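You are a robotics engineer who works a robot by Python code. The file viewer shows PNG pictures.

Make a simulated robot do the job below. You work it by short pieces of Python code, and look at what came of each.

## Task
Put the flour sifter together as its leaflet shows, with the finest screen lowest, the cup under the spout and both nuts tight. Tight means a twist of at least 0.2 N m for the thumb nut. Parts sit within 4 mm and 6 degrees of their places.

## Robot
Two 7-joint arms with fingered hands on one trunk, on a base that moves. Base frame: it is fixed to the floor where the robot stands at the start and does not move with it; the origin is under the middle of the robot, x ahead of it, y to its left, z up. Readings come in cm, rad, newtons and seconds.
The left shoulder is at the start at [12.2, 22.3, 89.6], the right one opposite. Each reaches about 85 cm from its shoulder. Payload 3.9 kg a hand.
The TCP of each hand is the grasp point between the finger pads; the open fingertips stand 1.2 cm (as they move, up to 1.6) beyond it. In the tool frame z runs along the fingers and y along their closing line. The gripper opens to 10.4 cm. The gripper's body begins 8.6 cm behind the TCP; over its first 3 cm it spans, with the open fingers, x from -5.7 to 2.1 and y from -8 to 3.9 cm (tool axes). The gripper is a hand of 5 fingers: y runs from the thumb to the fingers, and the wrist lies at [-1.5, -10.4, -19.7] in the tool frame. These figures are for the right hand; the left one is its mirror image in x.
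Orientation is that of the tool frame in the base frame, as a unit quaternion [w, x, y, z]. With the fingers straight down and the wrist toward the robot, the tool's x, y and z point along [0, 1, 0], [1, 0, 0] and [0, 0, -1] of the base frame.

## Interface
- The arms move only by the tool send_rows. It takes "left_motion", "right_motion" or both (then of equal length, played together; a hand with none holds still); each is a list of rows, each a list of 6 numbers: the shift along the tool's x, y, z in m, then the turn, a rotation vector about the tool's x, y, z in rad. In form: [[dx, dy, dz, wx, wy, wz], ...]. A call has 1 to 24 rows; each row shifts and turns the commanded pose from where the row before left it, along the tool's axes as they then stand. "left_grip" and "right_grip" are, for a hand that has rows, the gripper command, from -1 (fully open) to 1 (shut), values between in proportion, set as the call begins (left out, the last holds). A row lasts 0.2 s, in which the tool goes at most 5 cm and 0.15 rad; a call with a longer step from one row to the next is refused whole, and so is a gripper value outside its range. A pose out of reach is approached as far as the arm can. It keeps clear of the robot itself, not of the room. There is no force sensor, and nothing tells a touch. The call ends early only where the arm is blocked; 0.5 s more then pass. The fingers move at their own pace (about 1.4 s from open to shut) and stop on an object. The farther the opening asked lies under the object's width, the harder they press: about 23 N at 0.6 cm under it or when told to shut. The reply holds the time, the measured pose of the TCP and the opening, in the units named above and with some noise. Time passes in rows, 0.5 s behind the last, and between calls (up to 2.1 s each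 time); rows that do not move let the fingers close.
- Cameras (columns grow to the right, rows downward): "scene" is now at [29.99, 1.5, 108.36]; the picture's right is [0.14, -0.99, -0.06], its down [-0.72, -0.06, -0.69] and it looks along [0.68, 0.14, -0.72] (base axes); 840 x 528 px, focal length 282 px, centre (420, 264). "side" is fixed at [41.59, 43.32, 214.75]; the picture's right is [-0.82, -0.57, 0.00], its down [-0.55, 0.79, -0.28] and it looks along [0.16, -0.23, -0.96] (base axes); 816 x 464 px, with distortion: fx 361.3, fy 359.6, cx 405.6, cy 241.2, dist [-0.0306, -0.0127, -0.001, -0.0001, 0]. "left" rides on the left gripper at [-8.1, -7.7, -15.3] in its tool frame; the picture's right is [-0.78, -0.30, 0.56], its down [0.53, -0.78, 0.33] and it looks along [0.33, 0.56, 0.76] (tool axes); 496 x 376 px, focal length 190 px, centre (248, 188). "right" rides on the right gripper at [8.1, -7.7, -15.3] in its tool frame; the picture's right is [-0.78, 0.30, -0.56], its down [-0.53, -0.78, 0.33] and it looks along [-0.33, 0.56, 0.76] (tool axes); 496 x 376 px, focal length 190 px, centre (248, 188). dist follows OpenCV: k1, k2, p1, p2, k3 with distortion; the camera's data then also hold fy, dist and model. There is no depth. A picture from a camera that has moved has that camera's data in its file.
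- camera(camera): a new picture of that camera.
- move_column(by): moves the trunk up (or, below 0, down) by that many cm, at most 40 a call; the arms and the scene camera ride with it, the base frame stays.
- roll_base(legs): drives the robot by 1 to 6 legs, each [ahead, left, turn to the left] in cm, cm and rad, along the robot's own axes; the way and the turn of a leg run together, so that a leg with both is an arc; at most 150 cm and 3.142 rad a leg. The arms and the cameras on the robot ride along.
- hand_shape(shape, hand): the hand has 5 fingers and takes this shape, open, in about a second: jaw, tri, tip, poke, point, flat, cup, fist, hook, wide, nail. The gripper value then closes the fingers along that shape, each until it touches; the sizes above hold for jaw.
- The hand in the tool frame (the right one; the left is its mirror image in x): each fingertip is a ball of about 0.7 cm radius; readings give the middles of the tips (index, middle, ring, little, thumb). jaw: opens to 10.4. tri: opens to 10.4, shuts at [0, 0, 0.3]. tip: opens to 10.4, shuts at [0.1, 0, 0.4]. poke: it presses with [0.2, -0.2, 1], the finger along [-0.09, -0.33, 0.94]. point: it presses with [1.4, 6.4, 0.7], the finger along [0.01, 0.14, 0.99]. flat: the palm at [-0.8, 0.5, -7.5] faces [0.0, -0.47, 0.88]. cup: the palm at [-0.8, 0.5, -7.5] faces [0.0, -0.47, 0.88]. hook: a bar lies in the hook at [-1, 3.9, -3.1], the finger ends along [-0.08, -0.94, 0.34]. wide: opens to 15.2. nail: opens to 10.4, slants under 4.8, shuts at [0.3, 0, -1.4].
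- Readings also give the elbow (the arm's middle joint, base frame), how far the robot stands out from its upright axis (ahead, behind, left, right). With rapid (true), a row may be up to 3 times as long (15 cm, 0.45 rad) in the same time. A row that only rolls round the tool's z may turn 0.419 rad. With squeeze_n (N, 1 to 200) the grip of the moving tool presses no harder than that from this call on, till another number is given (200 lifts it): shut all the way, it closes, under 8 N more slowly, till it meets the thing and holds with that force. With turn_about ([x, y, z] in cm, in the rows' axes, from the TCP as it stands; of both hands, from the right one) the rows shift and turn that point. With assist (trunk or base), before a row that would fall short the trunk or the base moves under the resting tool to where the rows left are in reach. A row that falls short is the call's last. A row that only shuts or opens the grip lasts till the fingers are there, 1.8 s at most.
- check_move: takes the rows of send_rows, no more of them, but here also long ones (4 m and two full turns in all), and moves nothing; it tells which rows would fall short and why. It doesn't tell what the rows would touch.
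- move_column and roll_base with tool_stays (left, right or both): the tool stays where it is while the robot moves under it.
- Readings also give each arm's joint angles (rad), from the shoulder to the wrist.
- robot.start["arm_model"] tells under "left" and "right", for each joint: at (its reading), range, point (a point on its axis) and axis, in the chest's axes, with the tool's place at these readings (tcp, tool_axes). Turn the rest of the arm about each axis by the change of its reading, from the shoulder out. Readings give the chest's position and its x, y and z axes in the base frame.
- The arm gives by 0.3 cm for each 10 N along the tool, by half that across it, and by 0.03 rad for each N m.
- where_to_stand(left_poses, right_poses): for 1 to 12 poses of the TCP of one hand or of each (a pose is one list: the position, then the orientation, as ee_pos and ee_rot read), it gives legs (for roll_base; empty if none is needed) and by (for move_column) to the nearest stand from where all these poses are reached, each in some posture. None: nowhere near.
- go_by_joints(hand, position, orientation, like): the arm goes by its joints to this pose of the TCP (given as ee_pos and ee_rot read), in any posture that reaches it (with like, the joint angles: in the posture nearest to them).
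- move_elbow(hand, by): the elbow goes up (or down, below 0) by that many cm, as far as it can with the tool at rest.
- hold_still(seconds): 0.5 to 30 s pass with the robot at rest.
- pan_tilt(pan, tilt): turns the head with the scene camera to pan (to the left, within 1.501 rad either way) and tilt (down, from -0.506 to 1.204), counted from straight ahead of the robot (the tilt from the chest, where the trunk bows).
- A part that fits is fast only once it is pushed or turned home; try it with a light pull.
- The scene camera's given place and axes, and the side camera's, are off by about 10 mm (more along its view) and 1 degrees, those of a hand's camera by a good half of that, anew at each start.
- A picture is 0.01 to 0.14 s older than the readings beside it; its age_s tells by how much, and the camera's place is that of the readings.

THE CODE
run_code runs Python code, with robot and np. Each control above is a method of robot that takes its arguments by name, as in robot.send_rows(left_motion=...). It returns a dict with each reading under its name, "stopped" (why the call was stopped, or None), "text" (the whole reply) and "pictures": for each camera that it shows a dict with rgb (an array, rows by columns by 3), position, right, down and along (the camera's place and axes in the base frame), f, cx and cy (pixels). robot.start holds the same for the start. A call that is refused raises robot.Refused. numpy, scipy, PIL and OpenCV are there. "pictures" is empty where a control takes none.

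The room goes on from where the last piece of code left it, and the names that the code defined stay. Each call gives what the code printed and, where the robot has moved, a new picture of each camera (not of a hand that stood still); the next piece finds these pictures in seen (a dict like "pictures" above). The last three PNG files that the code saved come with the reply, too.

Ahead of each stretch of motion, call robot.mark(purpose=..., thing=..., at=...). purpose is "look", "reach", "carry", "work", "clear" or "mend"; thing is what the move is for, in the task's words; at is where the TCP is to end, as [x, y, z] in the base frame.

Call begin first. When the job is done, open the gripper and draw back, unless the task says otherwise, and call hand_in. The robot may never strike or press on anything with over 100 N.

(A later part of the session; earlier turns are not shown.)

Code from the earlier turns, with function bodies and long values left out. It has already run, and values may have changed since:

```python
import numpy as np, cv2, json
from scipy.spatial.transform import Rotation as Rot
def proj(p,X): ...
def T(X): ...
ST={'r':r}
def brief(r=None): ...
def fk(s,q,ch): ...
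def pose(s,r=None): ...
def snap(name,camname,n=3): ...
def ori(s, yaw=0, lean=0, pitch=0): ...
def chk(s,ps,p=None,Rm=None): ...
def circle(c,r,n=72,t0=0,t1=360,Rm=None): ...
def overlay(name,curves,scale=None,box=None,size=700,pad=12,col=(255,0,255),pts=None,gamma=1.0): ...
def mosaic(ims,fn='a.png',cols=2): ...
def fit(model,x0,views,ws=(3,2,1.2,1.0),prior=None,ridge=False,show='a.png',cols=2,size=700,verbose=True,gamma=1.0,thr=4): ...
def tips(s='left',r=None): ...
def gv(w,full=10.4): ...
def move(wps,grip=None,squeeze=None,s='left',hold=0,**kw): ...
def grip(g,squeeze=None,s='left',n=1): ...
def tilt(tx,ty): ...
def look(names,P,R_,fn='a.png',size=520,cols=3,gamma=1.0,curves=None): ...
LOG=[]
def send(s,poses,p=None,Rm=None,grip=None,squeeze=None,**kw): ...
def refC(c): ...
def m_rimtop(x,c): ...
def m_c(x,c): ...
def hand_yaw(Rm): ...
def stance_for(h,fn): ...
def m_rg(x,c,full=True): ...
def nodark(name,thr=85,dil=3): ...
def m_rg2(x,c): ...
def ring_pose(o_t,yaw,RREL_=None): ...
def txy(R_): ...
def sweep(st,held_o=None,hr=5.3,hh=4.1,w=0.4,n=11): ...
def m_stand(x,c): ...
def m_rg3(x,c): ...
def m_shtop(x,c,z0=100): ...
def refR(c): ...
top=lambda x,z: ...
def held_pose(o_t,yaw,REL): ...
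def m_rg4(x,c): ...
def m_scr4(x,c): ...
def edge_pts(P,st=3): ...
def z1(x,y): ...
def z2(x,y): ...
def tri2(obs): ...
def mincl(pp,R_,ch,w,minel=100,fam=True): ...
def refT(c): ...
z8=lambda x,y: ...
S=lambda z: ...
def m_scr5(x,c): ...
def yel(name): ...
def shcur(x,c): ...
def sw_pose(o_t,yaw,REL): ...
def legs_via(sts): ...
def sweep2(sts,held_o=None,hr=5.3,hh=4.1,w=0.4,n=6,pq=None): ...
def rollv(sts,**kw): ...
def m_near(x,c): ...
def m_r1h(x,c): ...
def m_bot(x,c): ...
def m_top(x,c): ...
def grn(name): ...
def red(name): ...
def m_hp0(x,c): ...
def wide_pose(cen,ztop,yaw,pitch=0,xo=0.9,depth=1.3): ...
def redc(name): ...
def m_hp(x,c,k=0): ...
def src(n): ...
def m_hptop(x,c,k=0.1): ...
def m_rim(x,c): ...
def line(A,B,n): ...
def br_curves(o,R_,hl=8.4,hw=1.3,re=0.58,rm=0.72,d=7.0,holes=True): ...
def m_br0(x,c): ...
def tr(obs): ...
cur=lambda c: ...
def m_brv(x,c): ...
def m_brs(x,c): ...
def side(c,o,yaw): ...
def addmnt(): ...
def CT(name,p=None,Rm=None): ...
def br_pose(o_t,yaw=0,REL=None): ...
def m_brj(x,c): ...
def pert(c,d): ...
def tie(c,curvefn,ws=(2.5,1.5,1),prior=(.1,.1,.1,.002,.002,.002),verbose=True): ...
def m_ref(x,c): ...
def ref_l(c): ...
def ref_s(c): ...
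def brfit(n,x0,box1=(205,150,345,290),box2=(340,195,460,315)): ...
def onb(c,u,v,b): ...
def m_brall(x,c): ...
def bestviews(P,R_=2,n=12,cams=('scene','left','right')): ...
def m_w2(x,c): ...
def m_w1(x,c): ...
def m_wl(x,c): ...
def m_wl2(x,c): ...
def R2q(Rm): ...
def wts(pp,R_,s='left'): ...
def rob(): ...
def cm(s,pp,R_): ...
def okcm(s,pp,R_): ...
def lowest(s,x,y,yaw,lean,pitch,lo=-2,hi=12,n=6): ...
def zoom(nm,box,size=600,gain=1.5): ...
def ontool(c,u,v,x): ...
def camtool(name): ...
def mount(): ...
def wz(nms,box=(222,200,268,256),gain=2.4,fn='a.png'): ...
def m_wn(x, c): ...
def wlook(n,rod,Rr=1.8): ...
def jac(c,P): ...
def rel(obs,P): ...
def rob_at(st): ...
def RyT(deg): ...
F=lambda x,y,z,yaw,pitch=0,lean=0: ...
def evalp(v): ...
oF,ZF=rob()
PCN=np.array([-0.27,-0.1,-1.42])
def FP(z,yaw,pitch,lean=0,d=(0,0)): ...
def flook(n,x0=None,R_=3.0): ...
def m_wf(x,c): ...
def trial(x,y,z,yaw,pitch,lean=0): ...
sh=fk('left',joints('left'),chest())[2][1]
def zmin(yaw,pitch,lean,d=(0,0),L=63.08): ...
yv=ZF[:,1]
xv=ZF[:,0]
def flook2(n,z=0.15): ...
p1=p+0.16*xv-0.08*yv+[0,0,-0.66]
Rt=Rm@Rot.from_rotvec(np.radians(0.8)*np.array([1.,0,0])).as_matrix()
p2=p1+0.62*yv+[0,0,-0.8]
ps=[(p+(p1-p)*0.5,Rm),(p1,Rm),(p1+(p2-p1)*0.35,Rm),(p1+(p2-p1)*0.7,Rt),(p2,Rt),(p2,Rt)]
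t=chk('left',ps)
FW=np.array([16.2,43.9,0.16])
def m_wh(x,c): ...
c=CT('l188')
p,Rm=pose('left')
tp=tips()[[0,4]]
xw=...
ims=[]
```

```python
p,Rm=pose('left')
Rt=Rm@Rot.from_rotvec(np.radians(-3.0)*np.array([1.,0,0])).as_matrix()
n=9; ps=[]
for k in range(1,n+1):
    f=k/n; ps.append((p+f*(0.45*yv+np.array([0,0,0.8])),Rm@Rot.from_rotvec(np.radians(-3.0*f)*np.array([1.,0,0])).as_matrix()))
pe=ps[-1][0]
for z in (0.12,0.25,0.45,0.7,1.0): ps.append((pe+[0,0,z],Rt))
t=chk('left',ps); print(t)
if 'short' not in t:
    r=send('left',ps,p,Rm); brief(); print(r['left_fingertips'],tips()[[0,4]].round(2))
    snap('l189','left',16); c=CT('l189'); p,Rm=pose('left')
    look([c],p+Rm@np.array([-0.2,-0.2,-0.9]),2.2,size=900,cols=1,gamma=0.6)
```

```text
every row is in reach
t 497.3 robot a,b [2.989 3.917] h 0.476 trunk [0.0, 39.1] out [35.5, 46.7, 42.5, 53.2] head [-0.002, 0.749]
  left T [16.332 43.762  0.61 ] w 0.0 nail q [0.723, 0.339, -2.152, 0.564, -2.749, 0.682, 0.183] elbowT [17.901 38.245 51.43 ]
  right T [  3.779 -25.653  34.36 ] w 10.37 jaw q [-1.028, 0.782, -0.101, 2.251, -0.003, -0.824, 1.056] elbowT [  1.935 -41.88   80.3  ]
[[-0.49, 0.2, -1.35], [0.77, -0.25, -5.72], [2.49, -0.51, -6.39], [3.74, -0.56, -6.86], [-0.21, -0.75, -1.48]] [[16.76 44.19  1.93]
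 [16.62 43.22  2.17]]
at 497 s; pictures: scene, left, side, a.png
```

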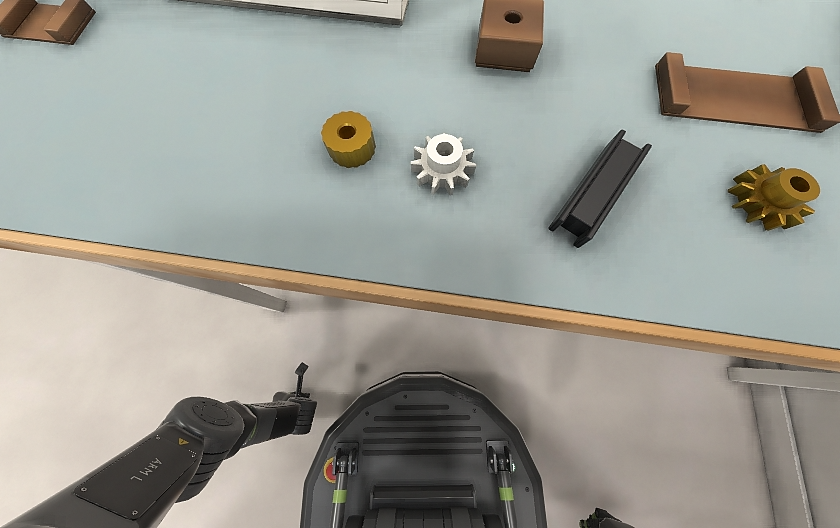

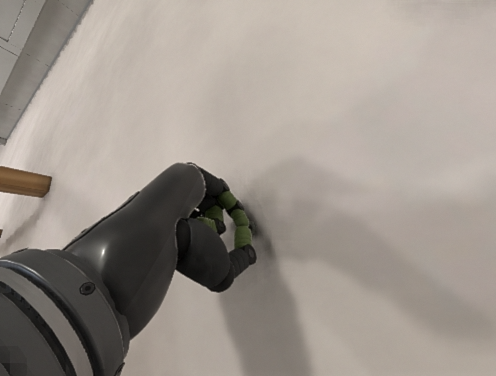

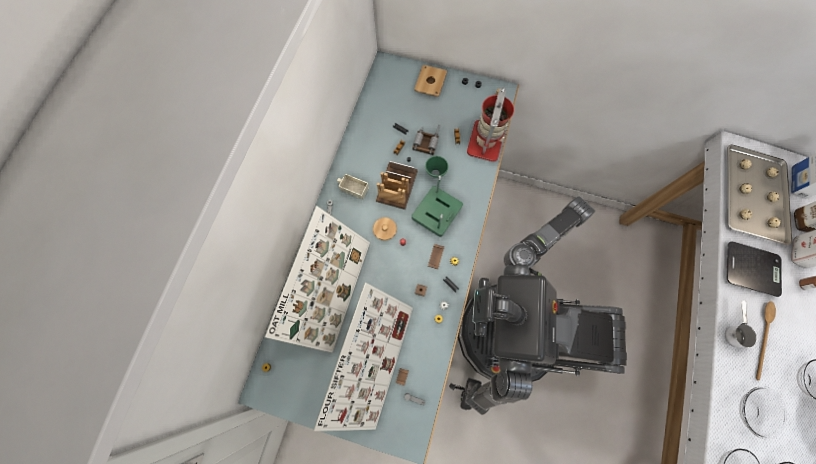

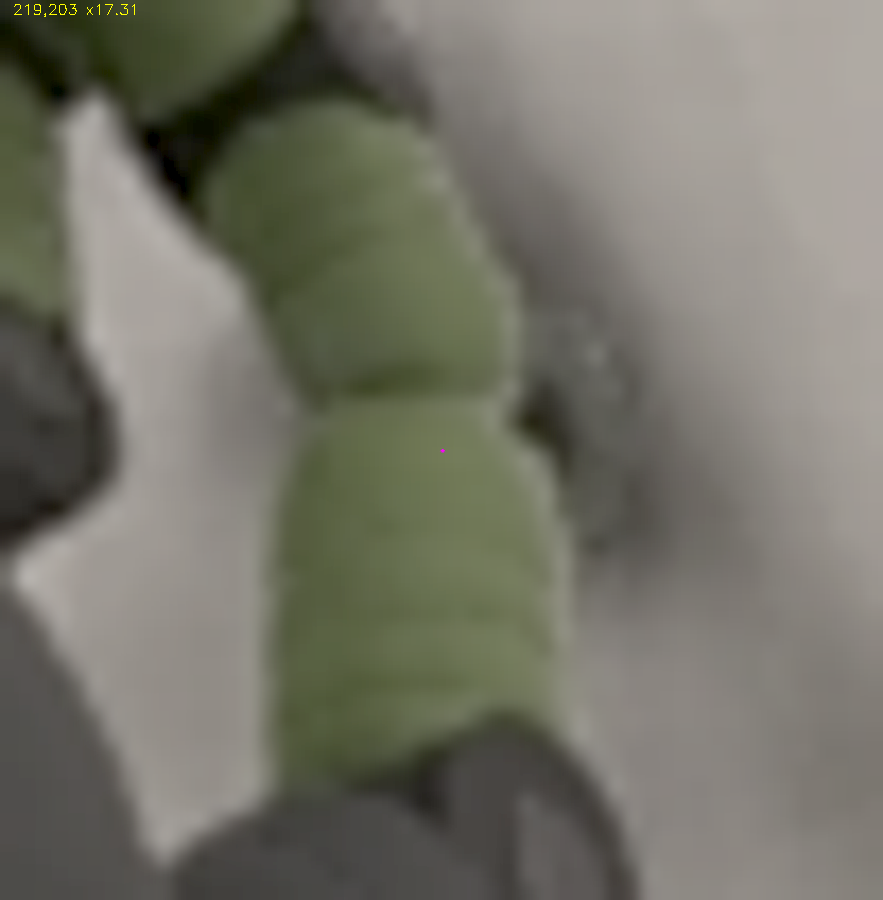

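```python
ims=[]
for n in ['l169','l167','l184','l147']:
    ims.append(overlay(CT(n),[np.array([[0,0,0.],[0,0,0]])],box=(200,185,265,260),size=900,gamma=0.55))
mosaic(ims,'a.png',2)
print(ST['r']['chest axes'],ST['r']['chest position'])
```

```text
[[0.7647, 0.3939, -0.51], [-0.4577, 0.8891, 0.0004], [0.4536, 0.2331, 0.8602]] [12.07, 10.16, 84.67]
at 497 s; pictures: a.png
```

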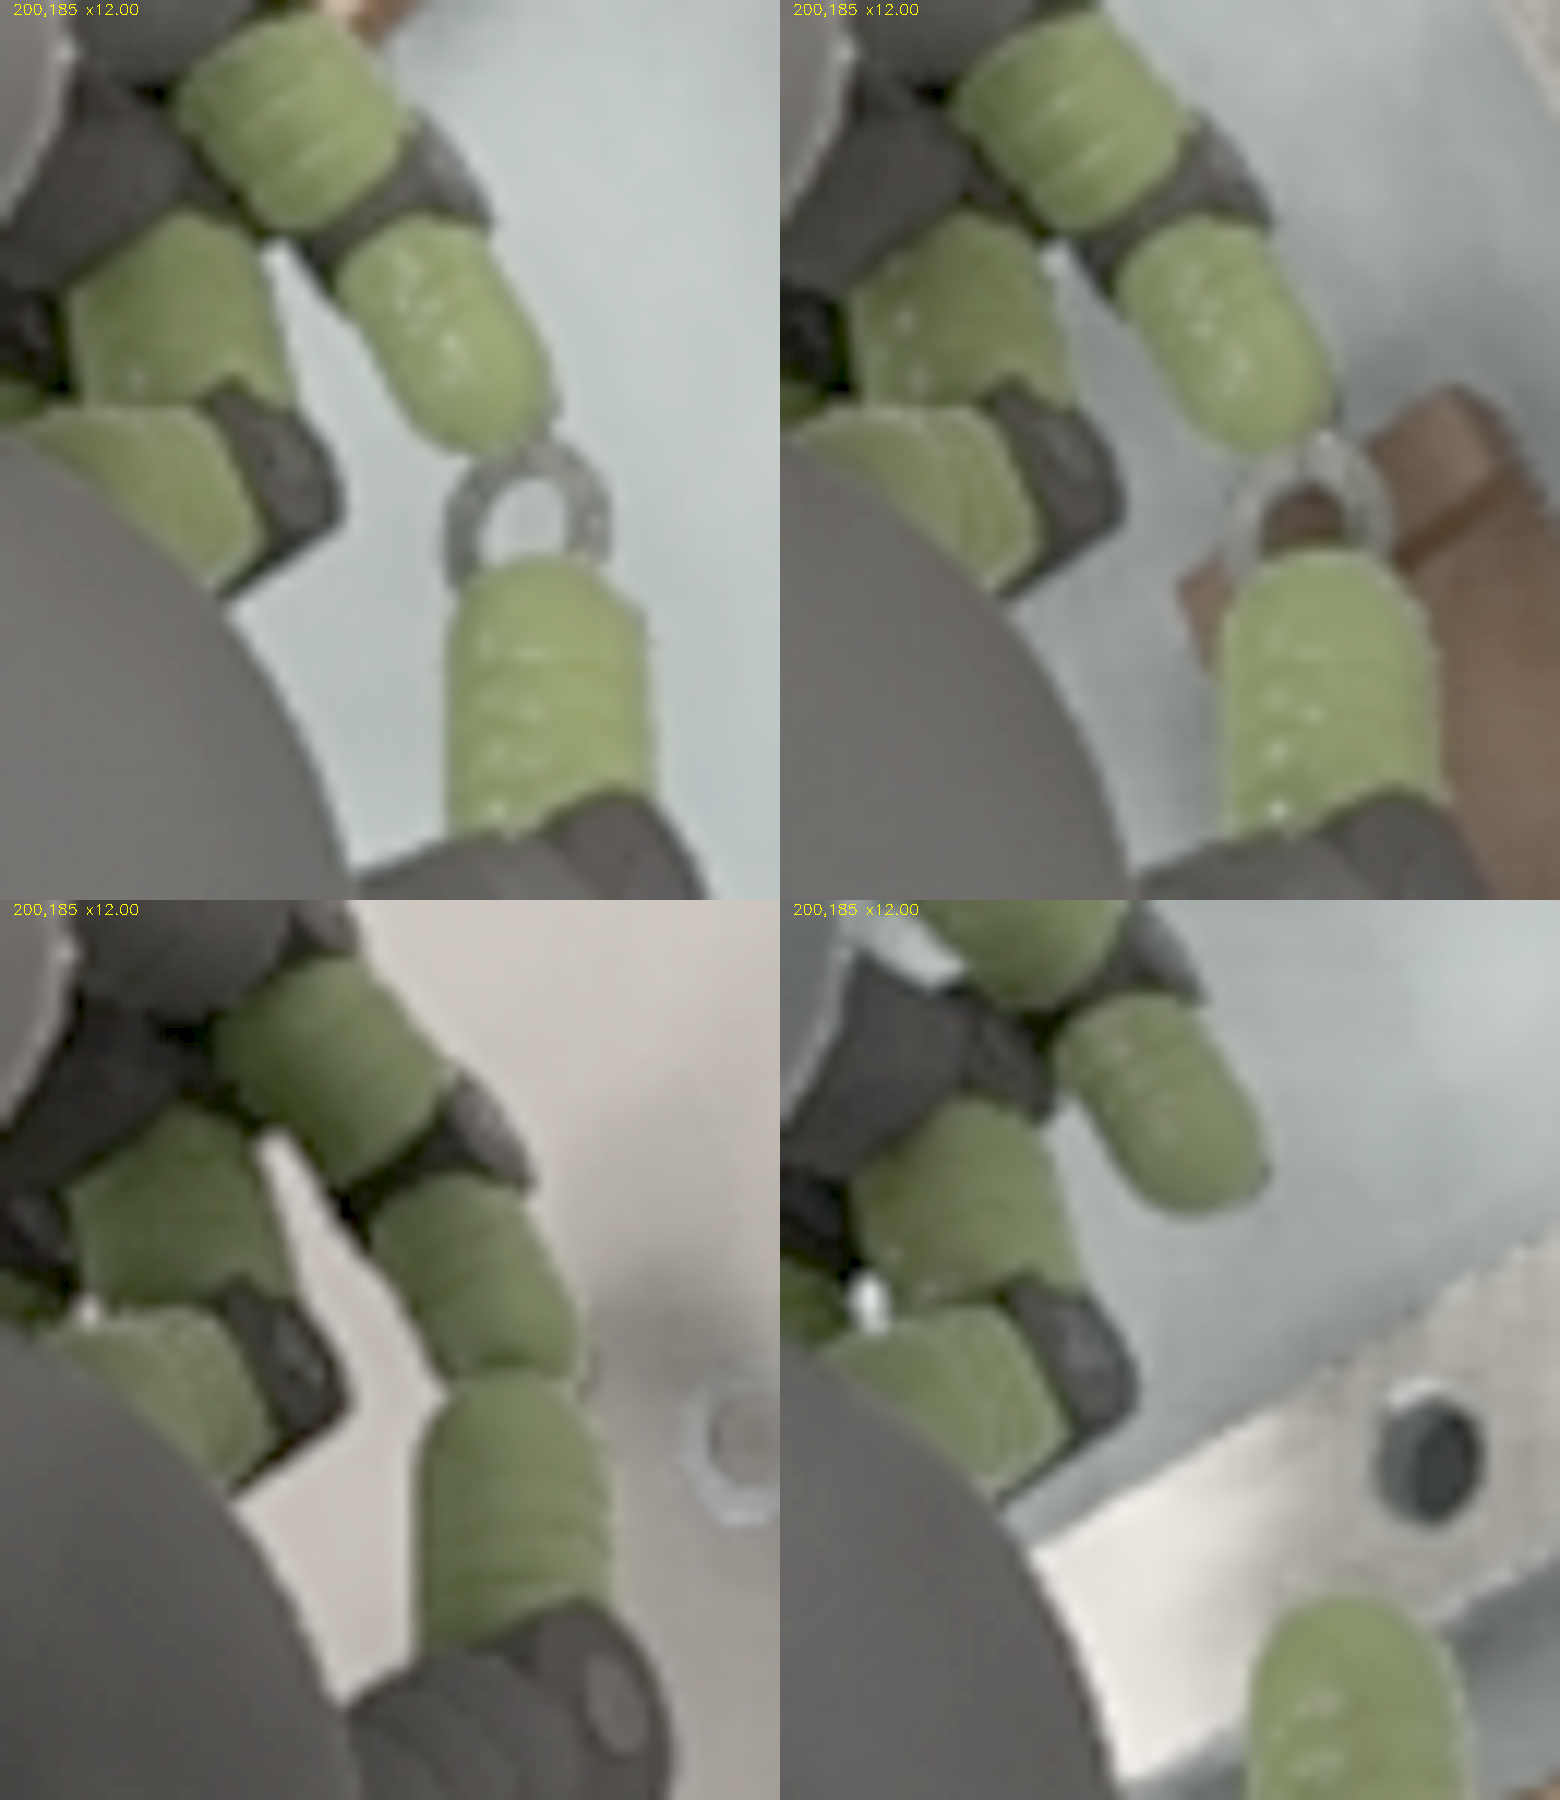

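```python
FW=np.array([16.4,43.75,0.16])
for a in [(90,-5.5,0),(84,-5.5,-2.5),(80,-5.5,-3),(80,-5,-3),(80,-6,-3)]: print(a,zmin(*a).round(2),cm('left',*FP(0.6,*a))[:60])
pp,R_=FP(1.5,82,-5.6,-2.5)
r=move([(pp,R_)],grip=gv(1.55),v=0.6,hold=2)
brief(); print(r['left_fingertips'])
def flook2(n,z=0.15,m=None):
    snap('l%d'%n,'left',8); c=CT('l%d'%n); p,Rm=pose('left'); tp=tips()[[0,4]]; c['tool']=(p,Rm); m=m or m_wn
    xw=fit(m,np.r_[FW[:2],z,0,0],[c],ws=(4,3,2,1.2,1),prior=[.5,.5,.001,.01,.01],show=None,thr=1.5)
    y=Rm[:,1]*[1,1,0]; y/=np.linalg.norm(y); B=np.array([np.cross(y,[0,0,1]),y,[0,0,1]])
    print('tips z',tp[:,2].round(2),'index-washer',(B@(tp[0]-xw[:3])).round(2),'thumb-washer',(B@(tp[1]-xw[:3])).round(2),'pitch',np.degrees(np.arcsin(Rm[2,1])).round(1))
    look([c],(xw[:3]+tp.mean(0))/2,2.5,size=900,cols=1,gamma=0.6,curves=lambda c:[k[::2] for k in m(xw,c)]+[tp]); return xw,B
xw,B=flook2(190)
```

```text
(90, -5.5, 0) 0.74 every row is in reach
left fingertips at the last pose, as n
(84, -5.5, -2.5) 0.69 every row is in reach
left fingertips at the last pose, as n
(80, -5.5, -3) 0.68 every row is in reach
left fingertips at the last pose, as n
(80, -5, -3) 0.74 every row is in reach
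left fingertips at the last pose, as n
(80, -6, -3) 0.63 every row is in reach
left fingertips at the last pose, as n
t 498.4 robot a,b [2.989 3.917] h 0.476 trunk [0.0, 39.1] out [35.5, 46.7, 43.2, 53.2] head [-0.002, 0.749]
  left T [16.028 43.674  0.03 ] w 1.54 nail q [0.698, 0.29, -2.19, 0.471, -2.749, 0.665, 0.063] elbowT [17.21  36.705 51.05 ]
  right T [  3.776 -25.662  34.35 ] w 10.37 jaw q [-1.028, 0.782, -0.103, 2.251, -0.003, -0.824, 1.056] elbowT [  1.935 -41.88   80.3  ]
[[-0.26, 1.55, -1.42], [0.77, -0.39, -4.78], [2.48, -0.63, -5.73], [3.66, -0.9, -6.18], [-0.33, -1.57, -1.53]]
fit [16.341 43.912  0.15  -0.    -0.   ] +- [0.009 0.012 0.001 0.01  0.01 ] res ['0.16/40']
tips z [1.28 1.68] index-washer [0.02 1.44 1.13] thumb-washer [ 0.09 -1.65  1.53] pitch -5.4
at 498 s; pictures: scene, left, side, a.png
```

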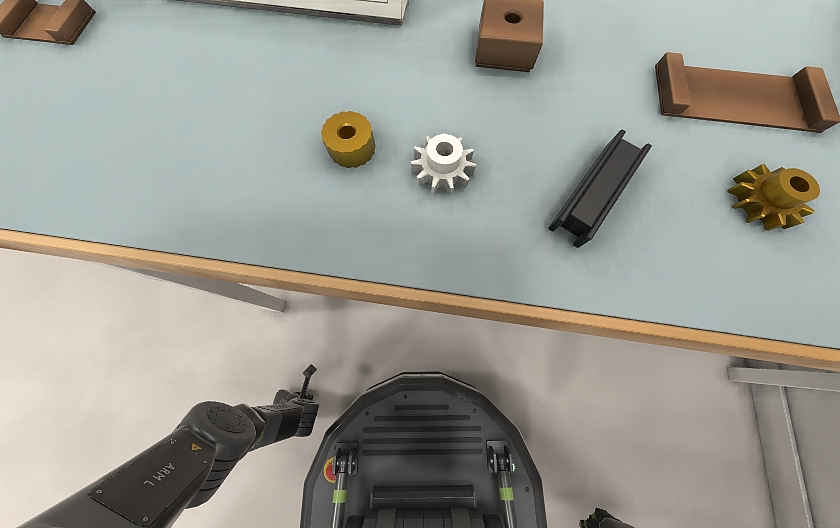

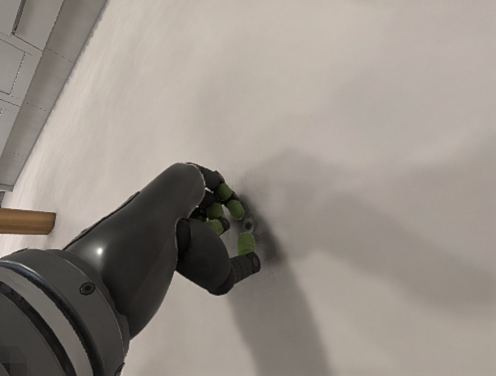

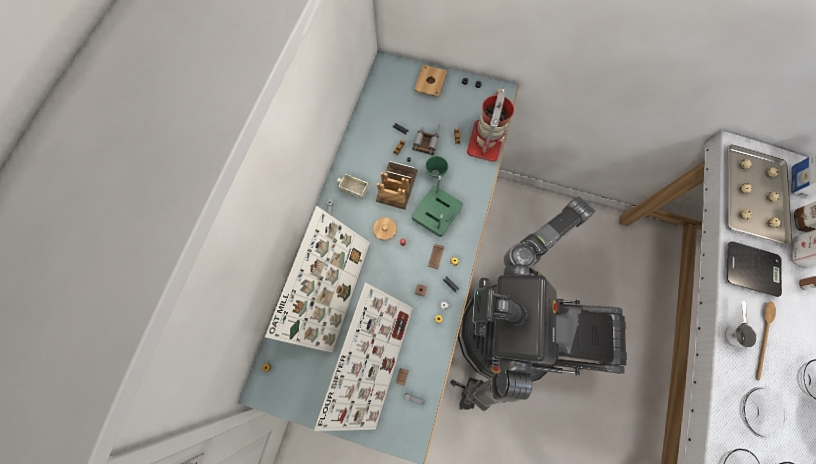

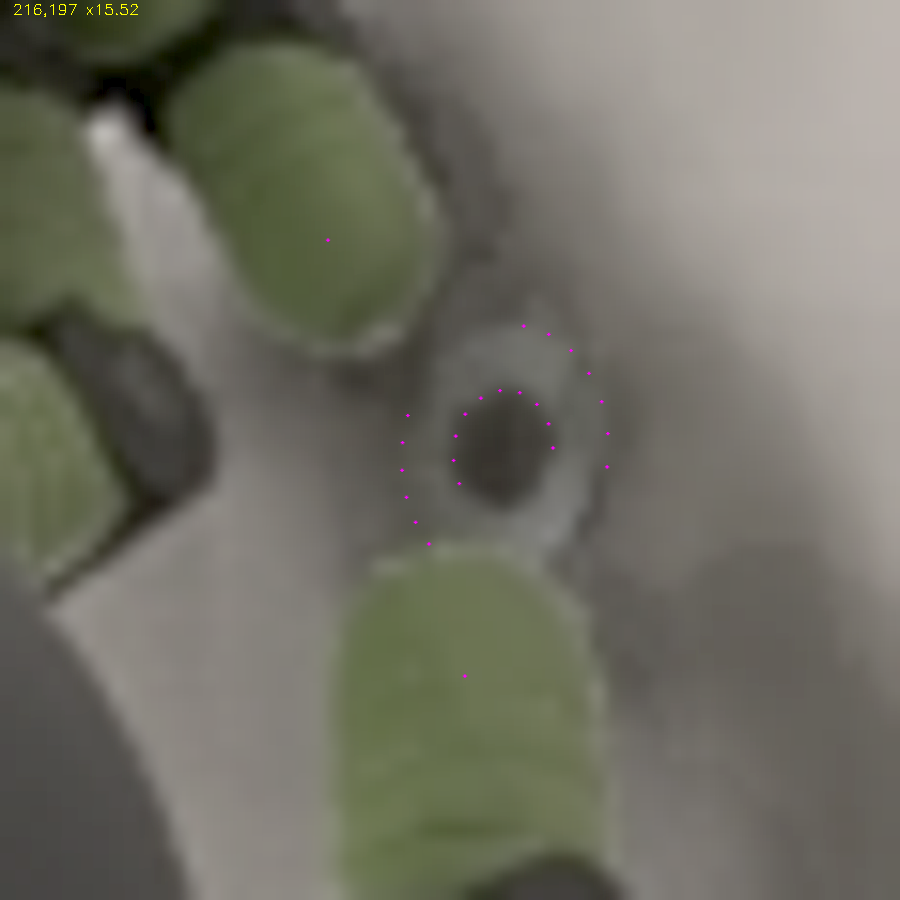

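```python
p,Rm=pose('left')
d=-0.08*B[1]-0.03*B[0]
ps=[(p+d*0.6+[0,0,-0.35],Rm),(p+d+[0,0,-0.6],Rm),(p+d+[0,0,-0.8],Rm),(p+d+[0,0,-0.92],Rm),(p+d+[0,0,-0.92],Rm)]
t=chk('left',ps); print(t)
if 'short' not in t:
    r=send('left',ps,p,Rm); brief(); print(r['left_fingertips'],'cmd',ps[-1][0].round(2),r['chest axes'][1])
    FW=np.r_[xw[:2],0.16]; xw,B=flook2(191)
```

```text
every row is in reach
t 499.9 robot a,b [2.992 3.927] h 0.476 trunk [0.0, 39.1] out [35.4, 46.7, 43.3, 53.3] head [-0.002, 0.749]
  left T [15.924 43.803 -0.59 ] w 1.54 nail q [0.618, 0.183, -2.161, 0.201, -2.679, 0.548, -0.031] elbowT [15.315 32.94  50.03 ]
  right T [  3.754 -25.697  34.31 ] w 10.37 jaw q [-1.026, 0.782, -0.103, 2.251, -0.003, -0.824, 1.056] elbowT [  1.935 -41.88   80.3  ]
[[-0.25, 1.33, -1.51], [0.77, -0.39, -4.78], [2.46, -0.63, -5.42], [3.66, -0.9, -6.18], [-0.25, -1.51, -1.56]] cmd [16.   43.59 -0.89] [-0.4578, 0.8891, 0.0015]
fit [16.207 43.855  0.15  -0.    -0.   ] +- [0.008 0.012 0.001 0.01  0.01 ] res ['0.21/46']
tips z [0.79 1.08] index-washer [0.03 1.4  0.64] thumb-washer [ 0.04 -1.42  0.93] pitch -4.8
at 500 s; pictures: scene, left, side, a.png
```

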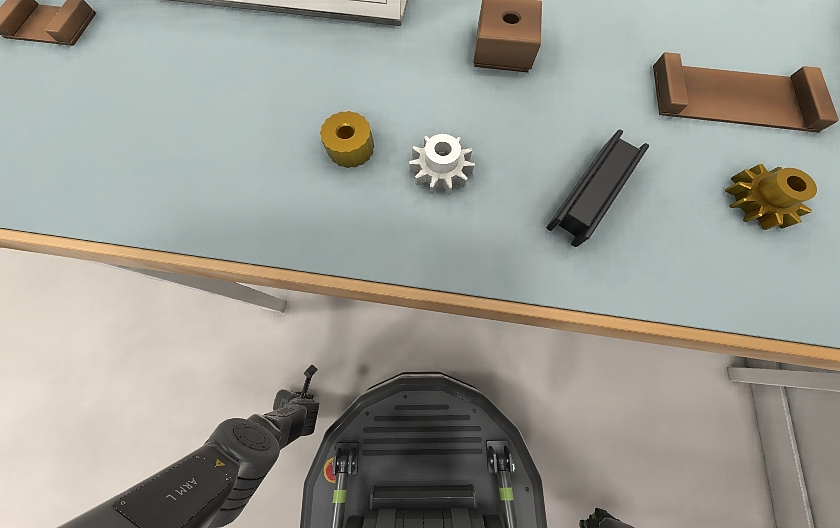

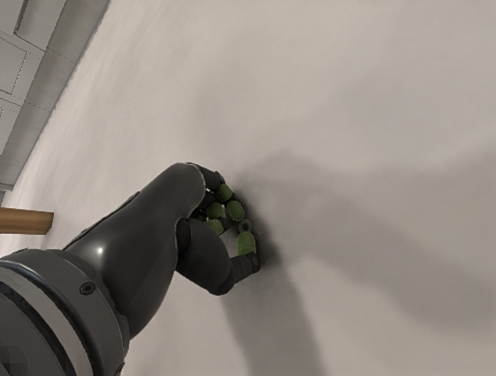

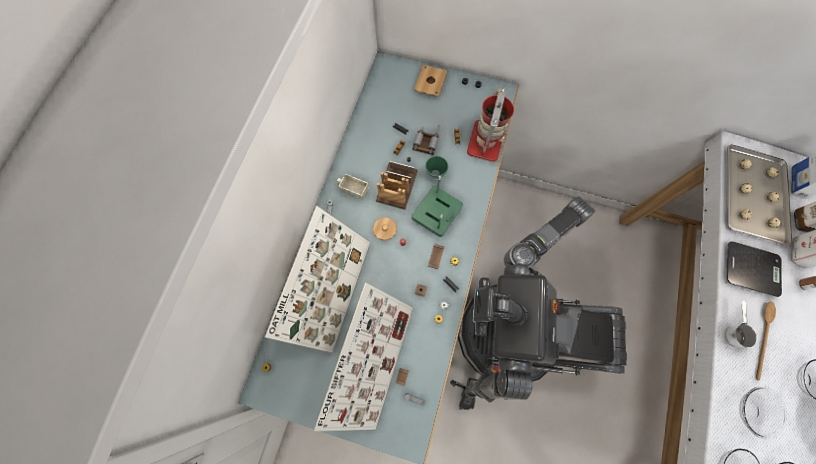

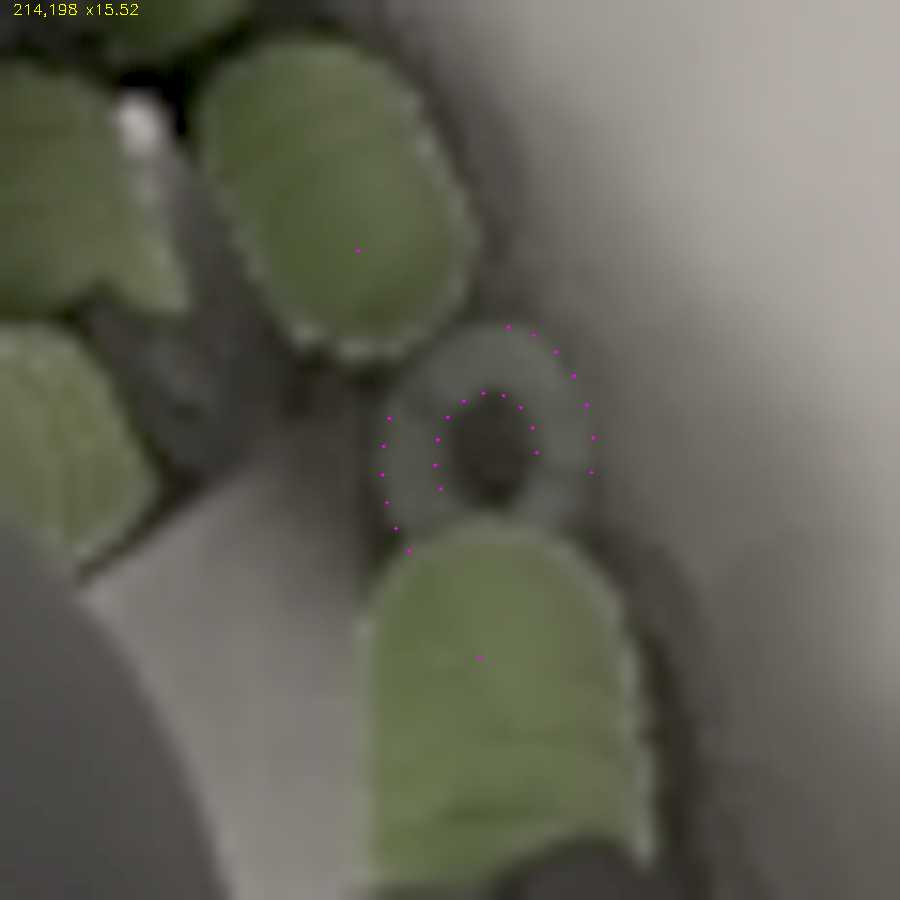

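```python
rows=[]
for s,q0,ch_,poses,q1 in LOG:
    if s!='left': continue
    t_,Rc,pts,_=fk('left',q0,ch_)
    com=(pts[1]+2*pts[3]+2*pts[5]+t_)/6
    Rch=ch_[1]; yax=Rch[:,1]*[1,1,0]; yax/=np.linalg.norm(yax); xax=np.cross(yax,[0,0,1])
    rows.append([(com-ch_[0])@xax,(com-ch_[0])@yax,ch_[0][2],Rch[2,1]*1000,Rch[2,0]*1000])
A=np.array(rows); print(len(A)); np.set_printoptions(linewidth=150)
print(A[::6].round(1))
X=np.c_[A[:,1],np.ones(len(A))]; print(np.linalg.lstsq(X,A[:,3],rcond=None)[0])
```

```text
167
[[  29.3   33.8  115.3   -0.4  -54.3]
 [  30.2    7.1  115.7    1.4  -53.2]
 [  29.5   14.4  115.6    0.9  -54.1]
 [  28.3   24.6  115.6    0.2  -53. ]
 [  26.1    6.6  115.5    1.5  -53.5]
 [  24.5   20.2  115.3    0.3  -54.8]
 [  29.4   22.   115.4    0.3  -54.4]
 [  26.2   20.9  115.5    0.3  -54. ]
 [  30.7    8.2  115.3    1.3  -55.7]
 [  29.3    5.1  115.4    1.7  -54.7]
 [  37.4   14.7  115.4    0.8  -54.6]
 [  29.5   22.5  115.3    0.2  -55. ]
 [  39.5   32.5  115.3   -0.4  -54.8]
 [  28.4   23.9  115.8    0.1  -52. ]
 [  28.2   19.6  115.6    2.3  -53.1]
 [  29.9    5.   115.7    1.5  -52.5]
 [  35.1   29.2  115.3   -0.1  -55.7]
 [  28.8   22.4  115.6    0.1  -53. ]
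 [  40.7   38.   115.6   -0.5  -53.2]
 [  27.9   22.7  115.8    0.2  -51.6]
 [  42.4   35.6  115.7   -0.4  -53.4]
 [  29.4   12.9  115.6    1.   -53.2]
 [  29.2   17.6  115.6    0.6  -52.8]
 [  30.    13.   115.5    1.   -53.2]
 [  32.8   41.3  115.6   -0.8  -53.2]
 [  32.6   36.1  115.6   -0.5  -53.5]
 [  29.4   12.1  115.7    0.6  -53. ]
 [   6.7   31.1   84.5    0.3 -510.1]]
[-0.06  1.8 ]
at 500 s; pictures: none, as the robot has not moved
```

```python
shr=ZF.T@(sh-oF); print(shr)
def wtrial(wx,wy,yaw,pitch=-5,lean=0,wz=19.9):
    R_=ZF@ori('left',yaw,lean,pitch); w=oF+ZF@np.array([wx,wy,wz]); pp=w-R_@np.array([1.49,-10.44,-19.72])
    t=cm('left',pp,R_).split('\n')[0]
    return ('ok' if 'in reach' in t[:30] else t[t.find('(')+8:t.find('rad')]),(ZF.T@(pp+R_@PCN-oF)).round(1)
for yaw in (45,60,75,90,105):
    for ang in (20,45,70,95):
        res=None
        for rad in (0,1,2,3,4,5,6):
            wx,wy=shr[0]+rad*np.cos(np.radians(ang)),shr[1]+rad*np.sin(np.radians(ang))
            t,pc=wtrial(wx,wy,yaw)
            if t=='ok': res=(rad,pc); break
        print(yaw,ang,res,t if res is None else '')
```

```text
[15.156 22.426 82.547]
45 20 (5, array([27.3, 29. ,  0.8])) 
45 45 None joint 3, 4, 5 at its end (1 is at the shoulder); short by 0.9 cm and 0.07 
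45 70 None joint 3, 4, 5 at its end (1 is at the shoulder); short by 1.3 cm and 0.122 
45 95 None joint 3, 4, 5 at its end (1 is at the shoulder); short by 0.9 cm and 0.14 
60 20 (4, array([24.8, 30.5,  0.8])) 
60 45 (4, array([23.9, 31.9,  0.8])) 
60 70 (4, array([22.4, 32.8,  0.8])) 
60 95 (4, array([20.7, 33.1,  0.8])) 
75 20 (4, array([22.9, 31.7,  0.8])) 
75 45 (4, array([21.9, 33.2,  0.8])) 
75 70 (4, array([20.5, 34.1,  0.8])) 
75 95 (4, array([18.8, 34.4,  0.8])) 
90 20 (4, array([20.7, 32.5,  0.8])) 
90 45 (4, array([19.7, 34. ,  0.8])) 
90 70 (4, array([18.3, 34.9,  0.8])) 
90 95 (4, array([16.6, 35.1,  0.8])) 
105 20 (4, array([18.4, 32.7,  0.8])) 
105 45 (4, array([17.4, 34.1,  0.8])) 
105 70 (4, array([16. , 35. ,  0.8])) 
105 95 (4, array([14.3, 35.3,  0.8]))
at 500 s; pictures: scene, side
```

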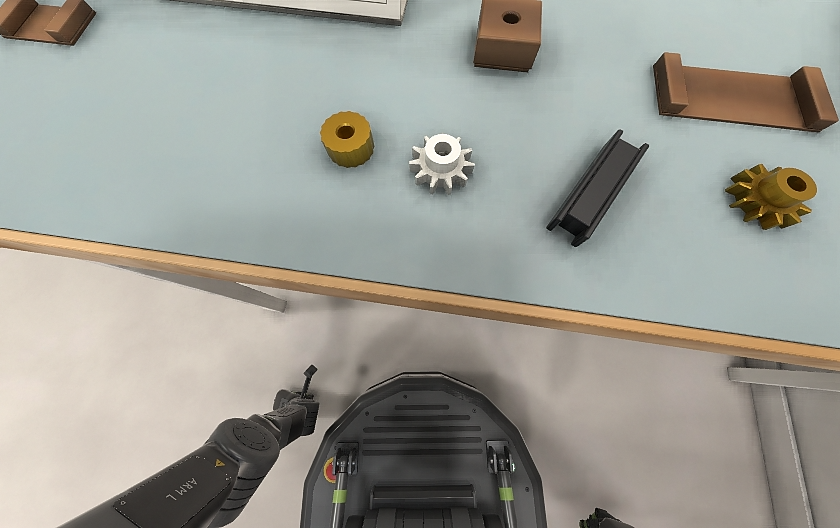

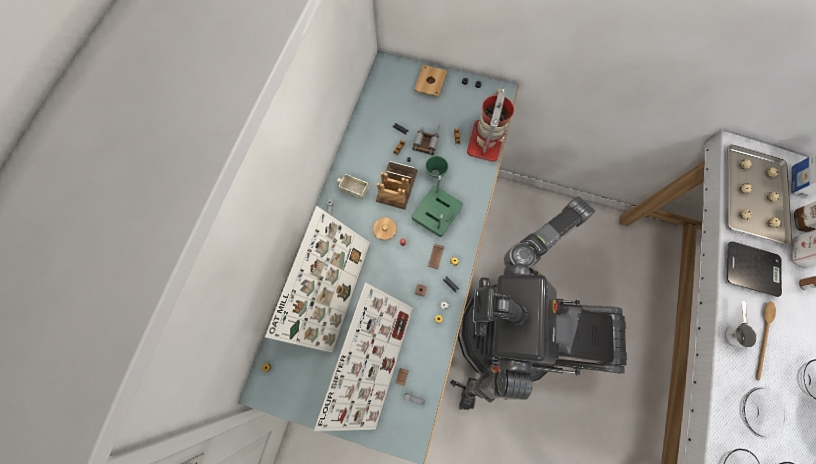

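```python
r=grip(1,squeeze=2,n=3); brief()
FW=np.r_[xw[:2],0.16]; xw,B=flook2(192,m=m_wh)
ims=[]
for cc in (CT('l192'),CT('l169')):
    ims.append(overlay(cc,[np.array([[0,0,0.],[0,0,0]])],box=(227,211,259,243),size=800,gamma=0.6))
mosaic(ims,'b.png',2)
```

```text
width 1.08 [[-0.43, 1.06, -1.5], [0.83, -0.3, -5.12], [2.46, -0.77, -5.82], [3.58, -0.77, -6.34], [-0.28, -1.12, -1.56]]
t 501.0 robot a,b [2.992 3.927] h 0.476 trunk [0.0, 39.1] out [35.5, 46.7, 43.3, 53.3] head [-0.002, 0.749]
  left T [15.835 43.98  -0.66 ] w 1.08 nail q [0.618, 0.185, -2.161, 0.199, -2.679, 0.546, -0.031] elbowT [15.6   33.035 50.05 ]
  right T [  3.757 -25.688  34.32 ] w 10.37 jaw q [-1.028, 0.782, -0.103, 2.251, -0.003, -0.824, 1.056] elbowT [  1.935 -41.88   80.3  ]
fit [15.794 43.732  0.15  -0.     0.   ] +- [0.012 0.014 0.001 0.01  0.01 ] res ['0.31/32']
tips z [0.73 0.97] index-washer [0.54 1.43 0.58] thumb-washer [ 0.4  -0.74  0.82] pitch -4.8
at 501 s; pictures: scene, left, side, a.png, b.png
```

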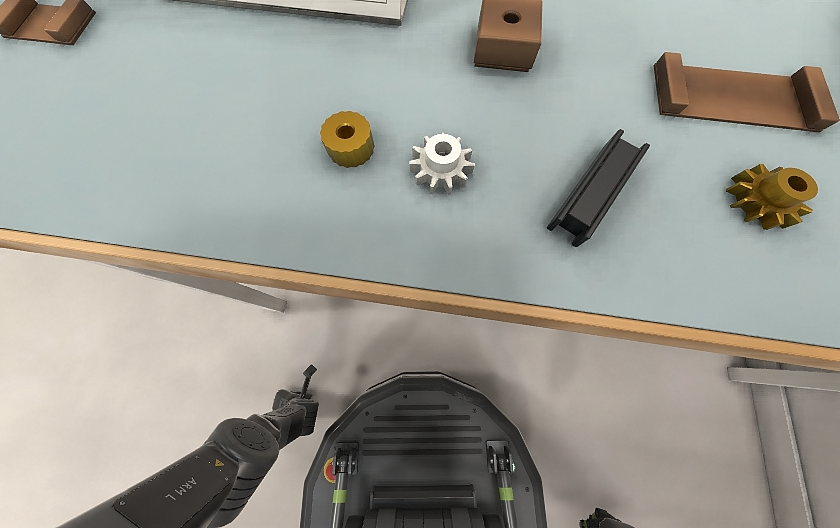

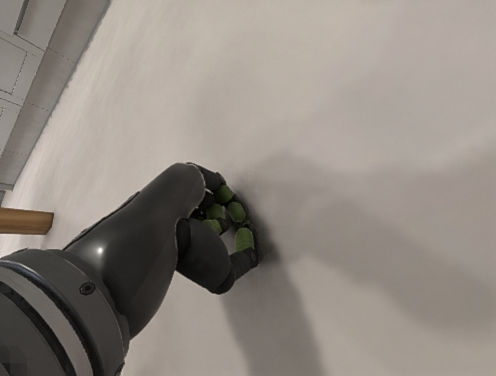

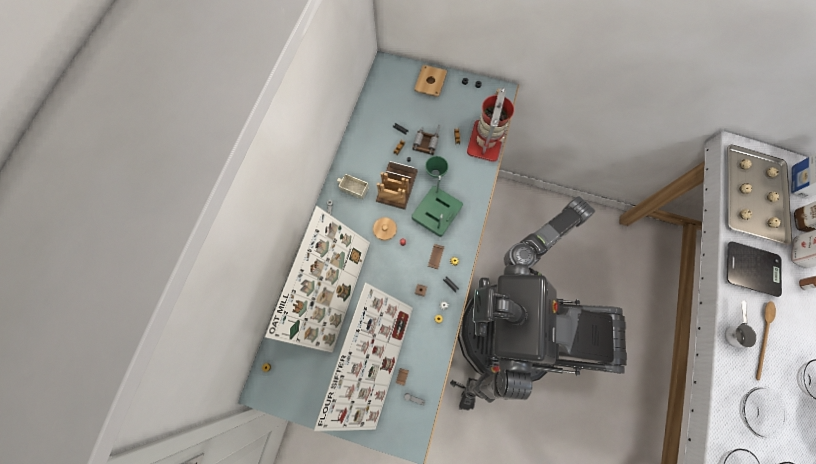

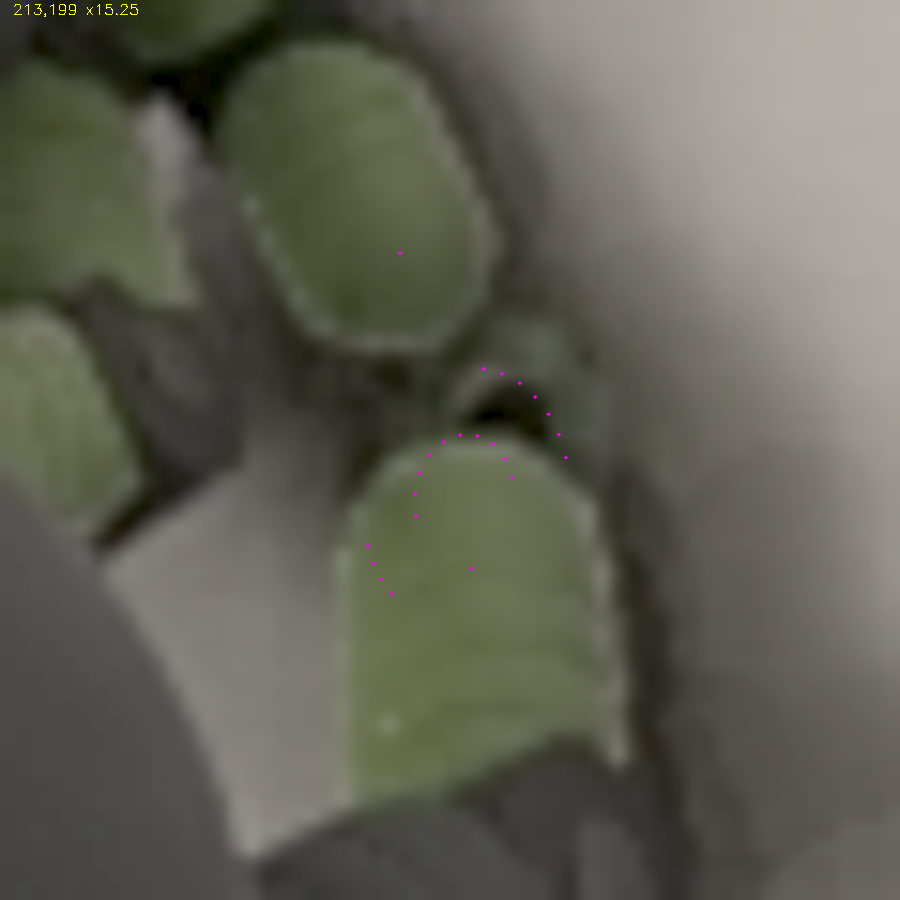

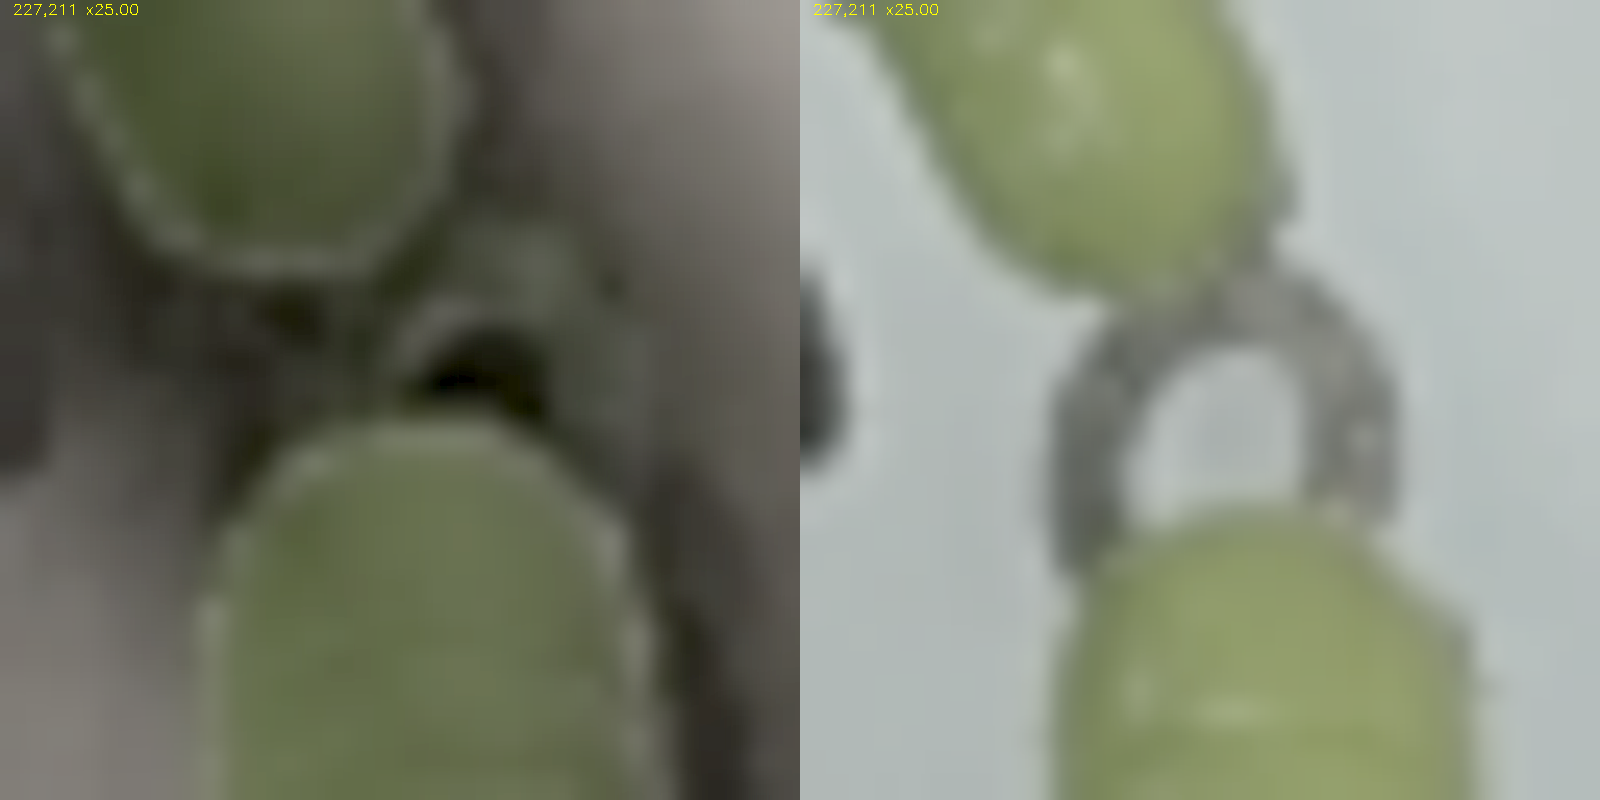

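```python
p,Rm=pose('left')
ps=[(p+0.15*B[1]*min(1,z/0.4)+[0,0,z],Rm) for z in (0.08,0.16,0.24,0.32,0.42,0.55,0.75,1.0,1.3)]
r=send('left',ps,p,Rm); brief(); print(r['left_fingertips'],tips()[[0,4]].round(2))
snap('l193','left',16); c=CT('l193'); p,Rm=pose('left')
look([c],p+Rm@np.array([-0.2,-0.2,-0.9]),2.2,size=900,cols=1,gamma=0.6)
```

```text
t 503.3 robot a,b [2.989 3.917] h 0.476 trunk [0.0, 39.1] out [35.5, 46.7, 42.5, 53.2] head [-0.002, 0.749]
  left T [15.984 43.762  0.42 ] w 0.0 nail q [0.716, 0.316, -2.199, 0.529, -2.766, 0.688, 0.087] elbowT [17.791 37.597 51.34 ]
  right T [  3.776 -25.662  34.35 ] w 10.37 jaw q [-1.028, 0.782, -0.101, 2.251, -0.003, -0.824, 1.056] elbowT [  1.935 -41.88   80.3  ]
[[-0.37, 0.61, -1.29], [0.93, -0.41, -4.6], [2.47, -0.71, -5.53], [3.57, -0.92, -6.21], [-0.27, -0.62, -1.48]] [[16.41 44.5   1.63]
 [16.33 43.29  1.94]]
at 503 s; pictures: scene, left, side, a.png
```

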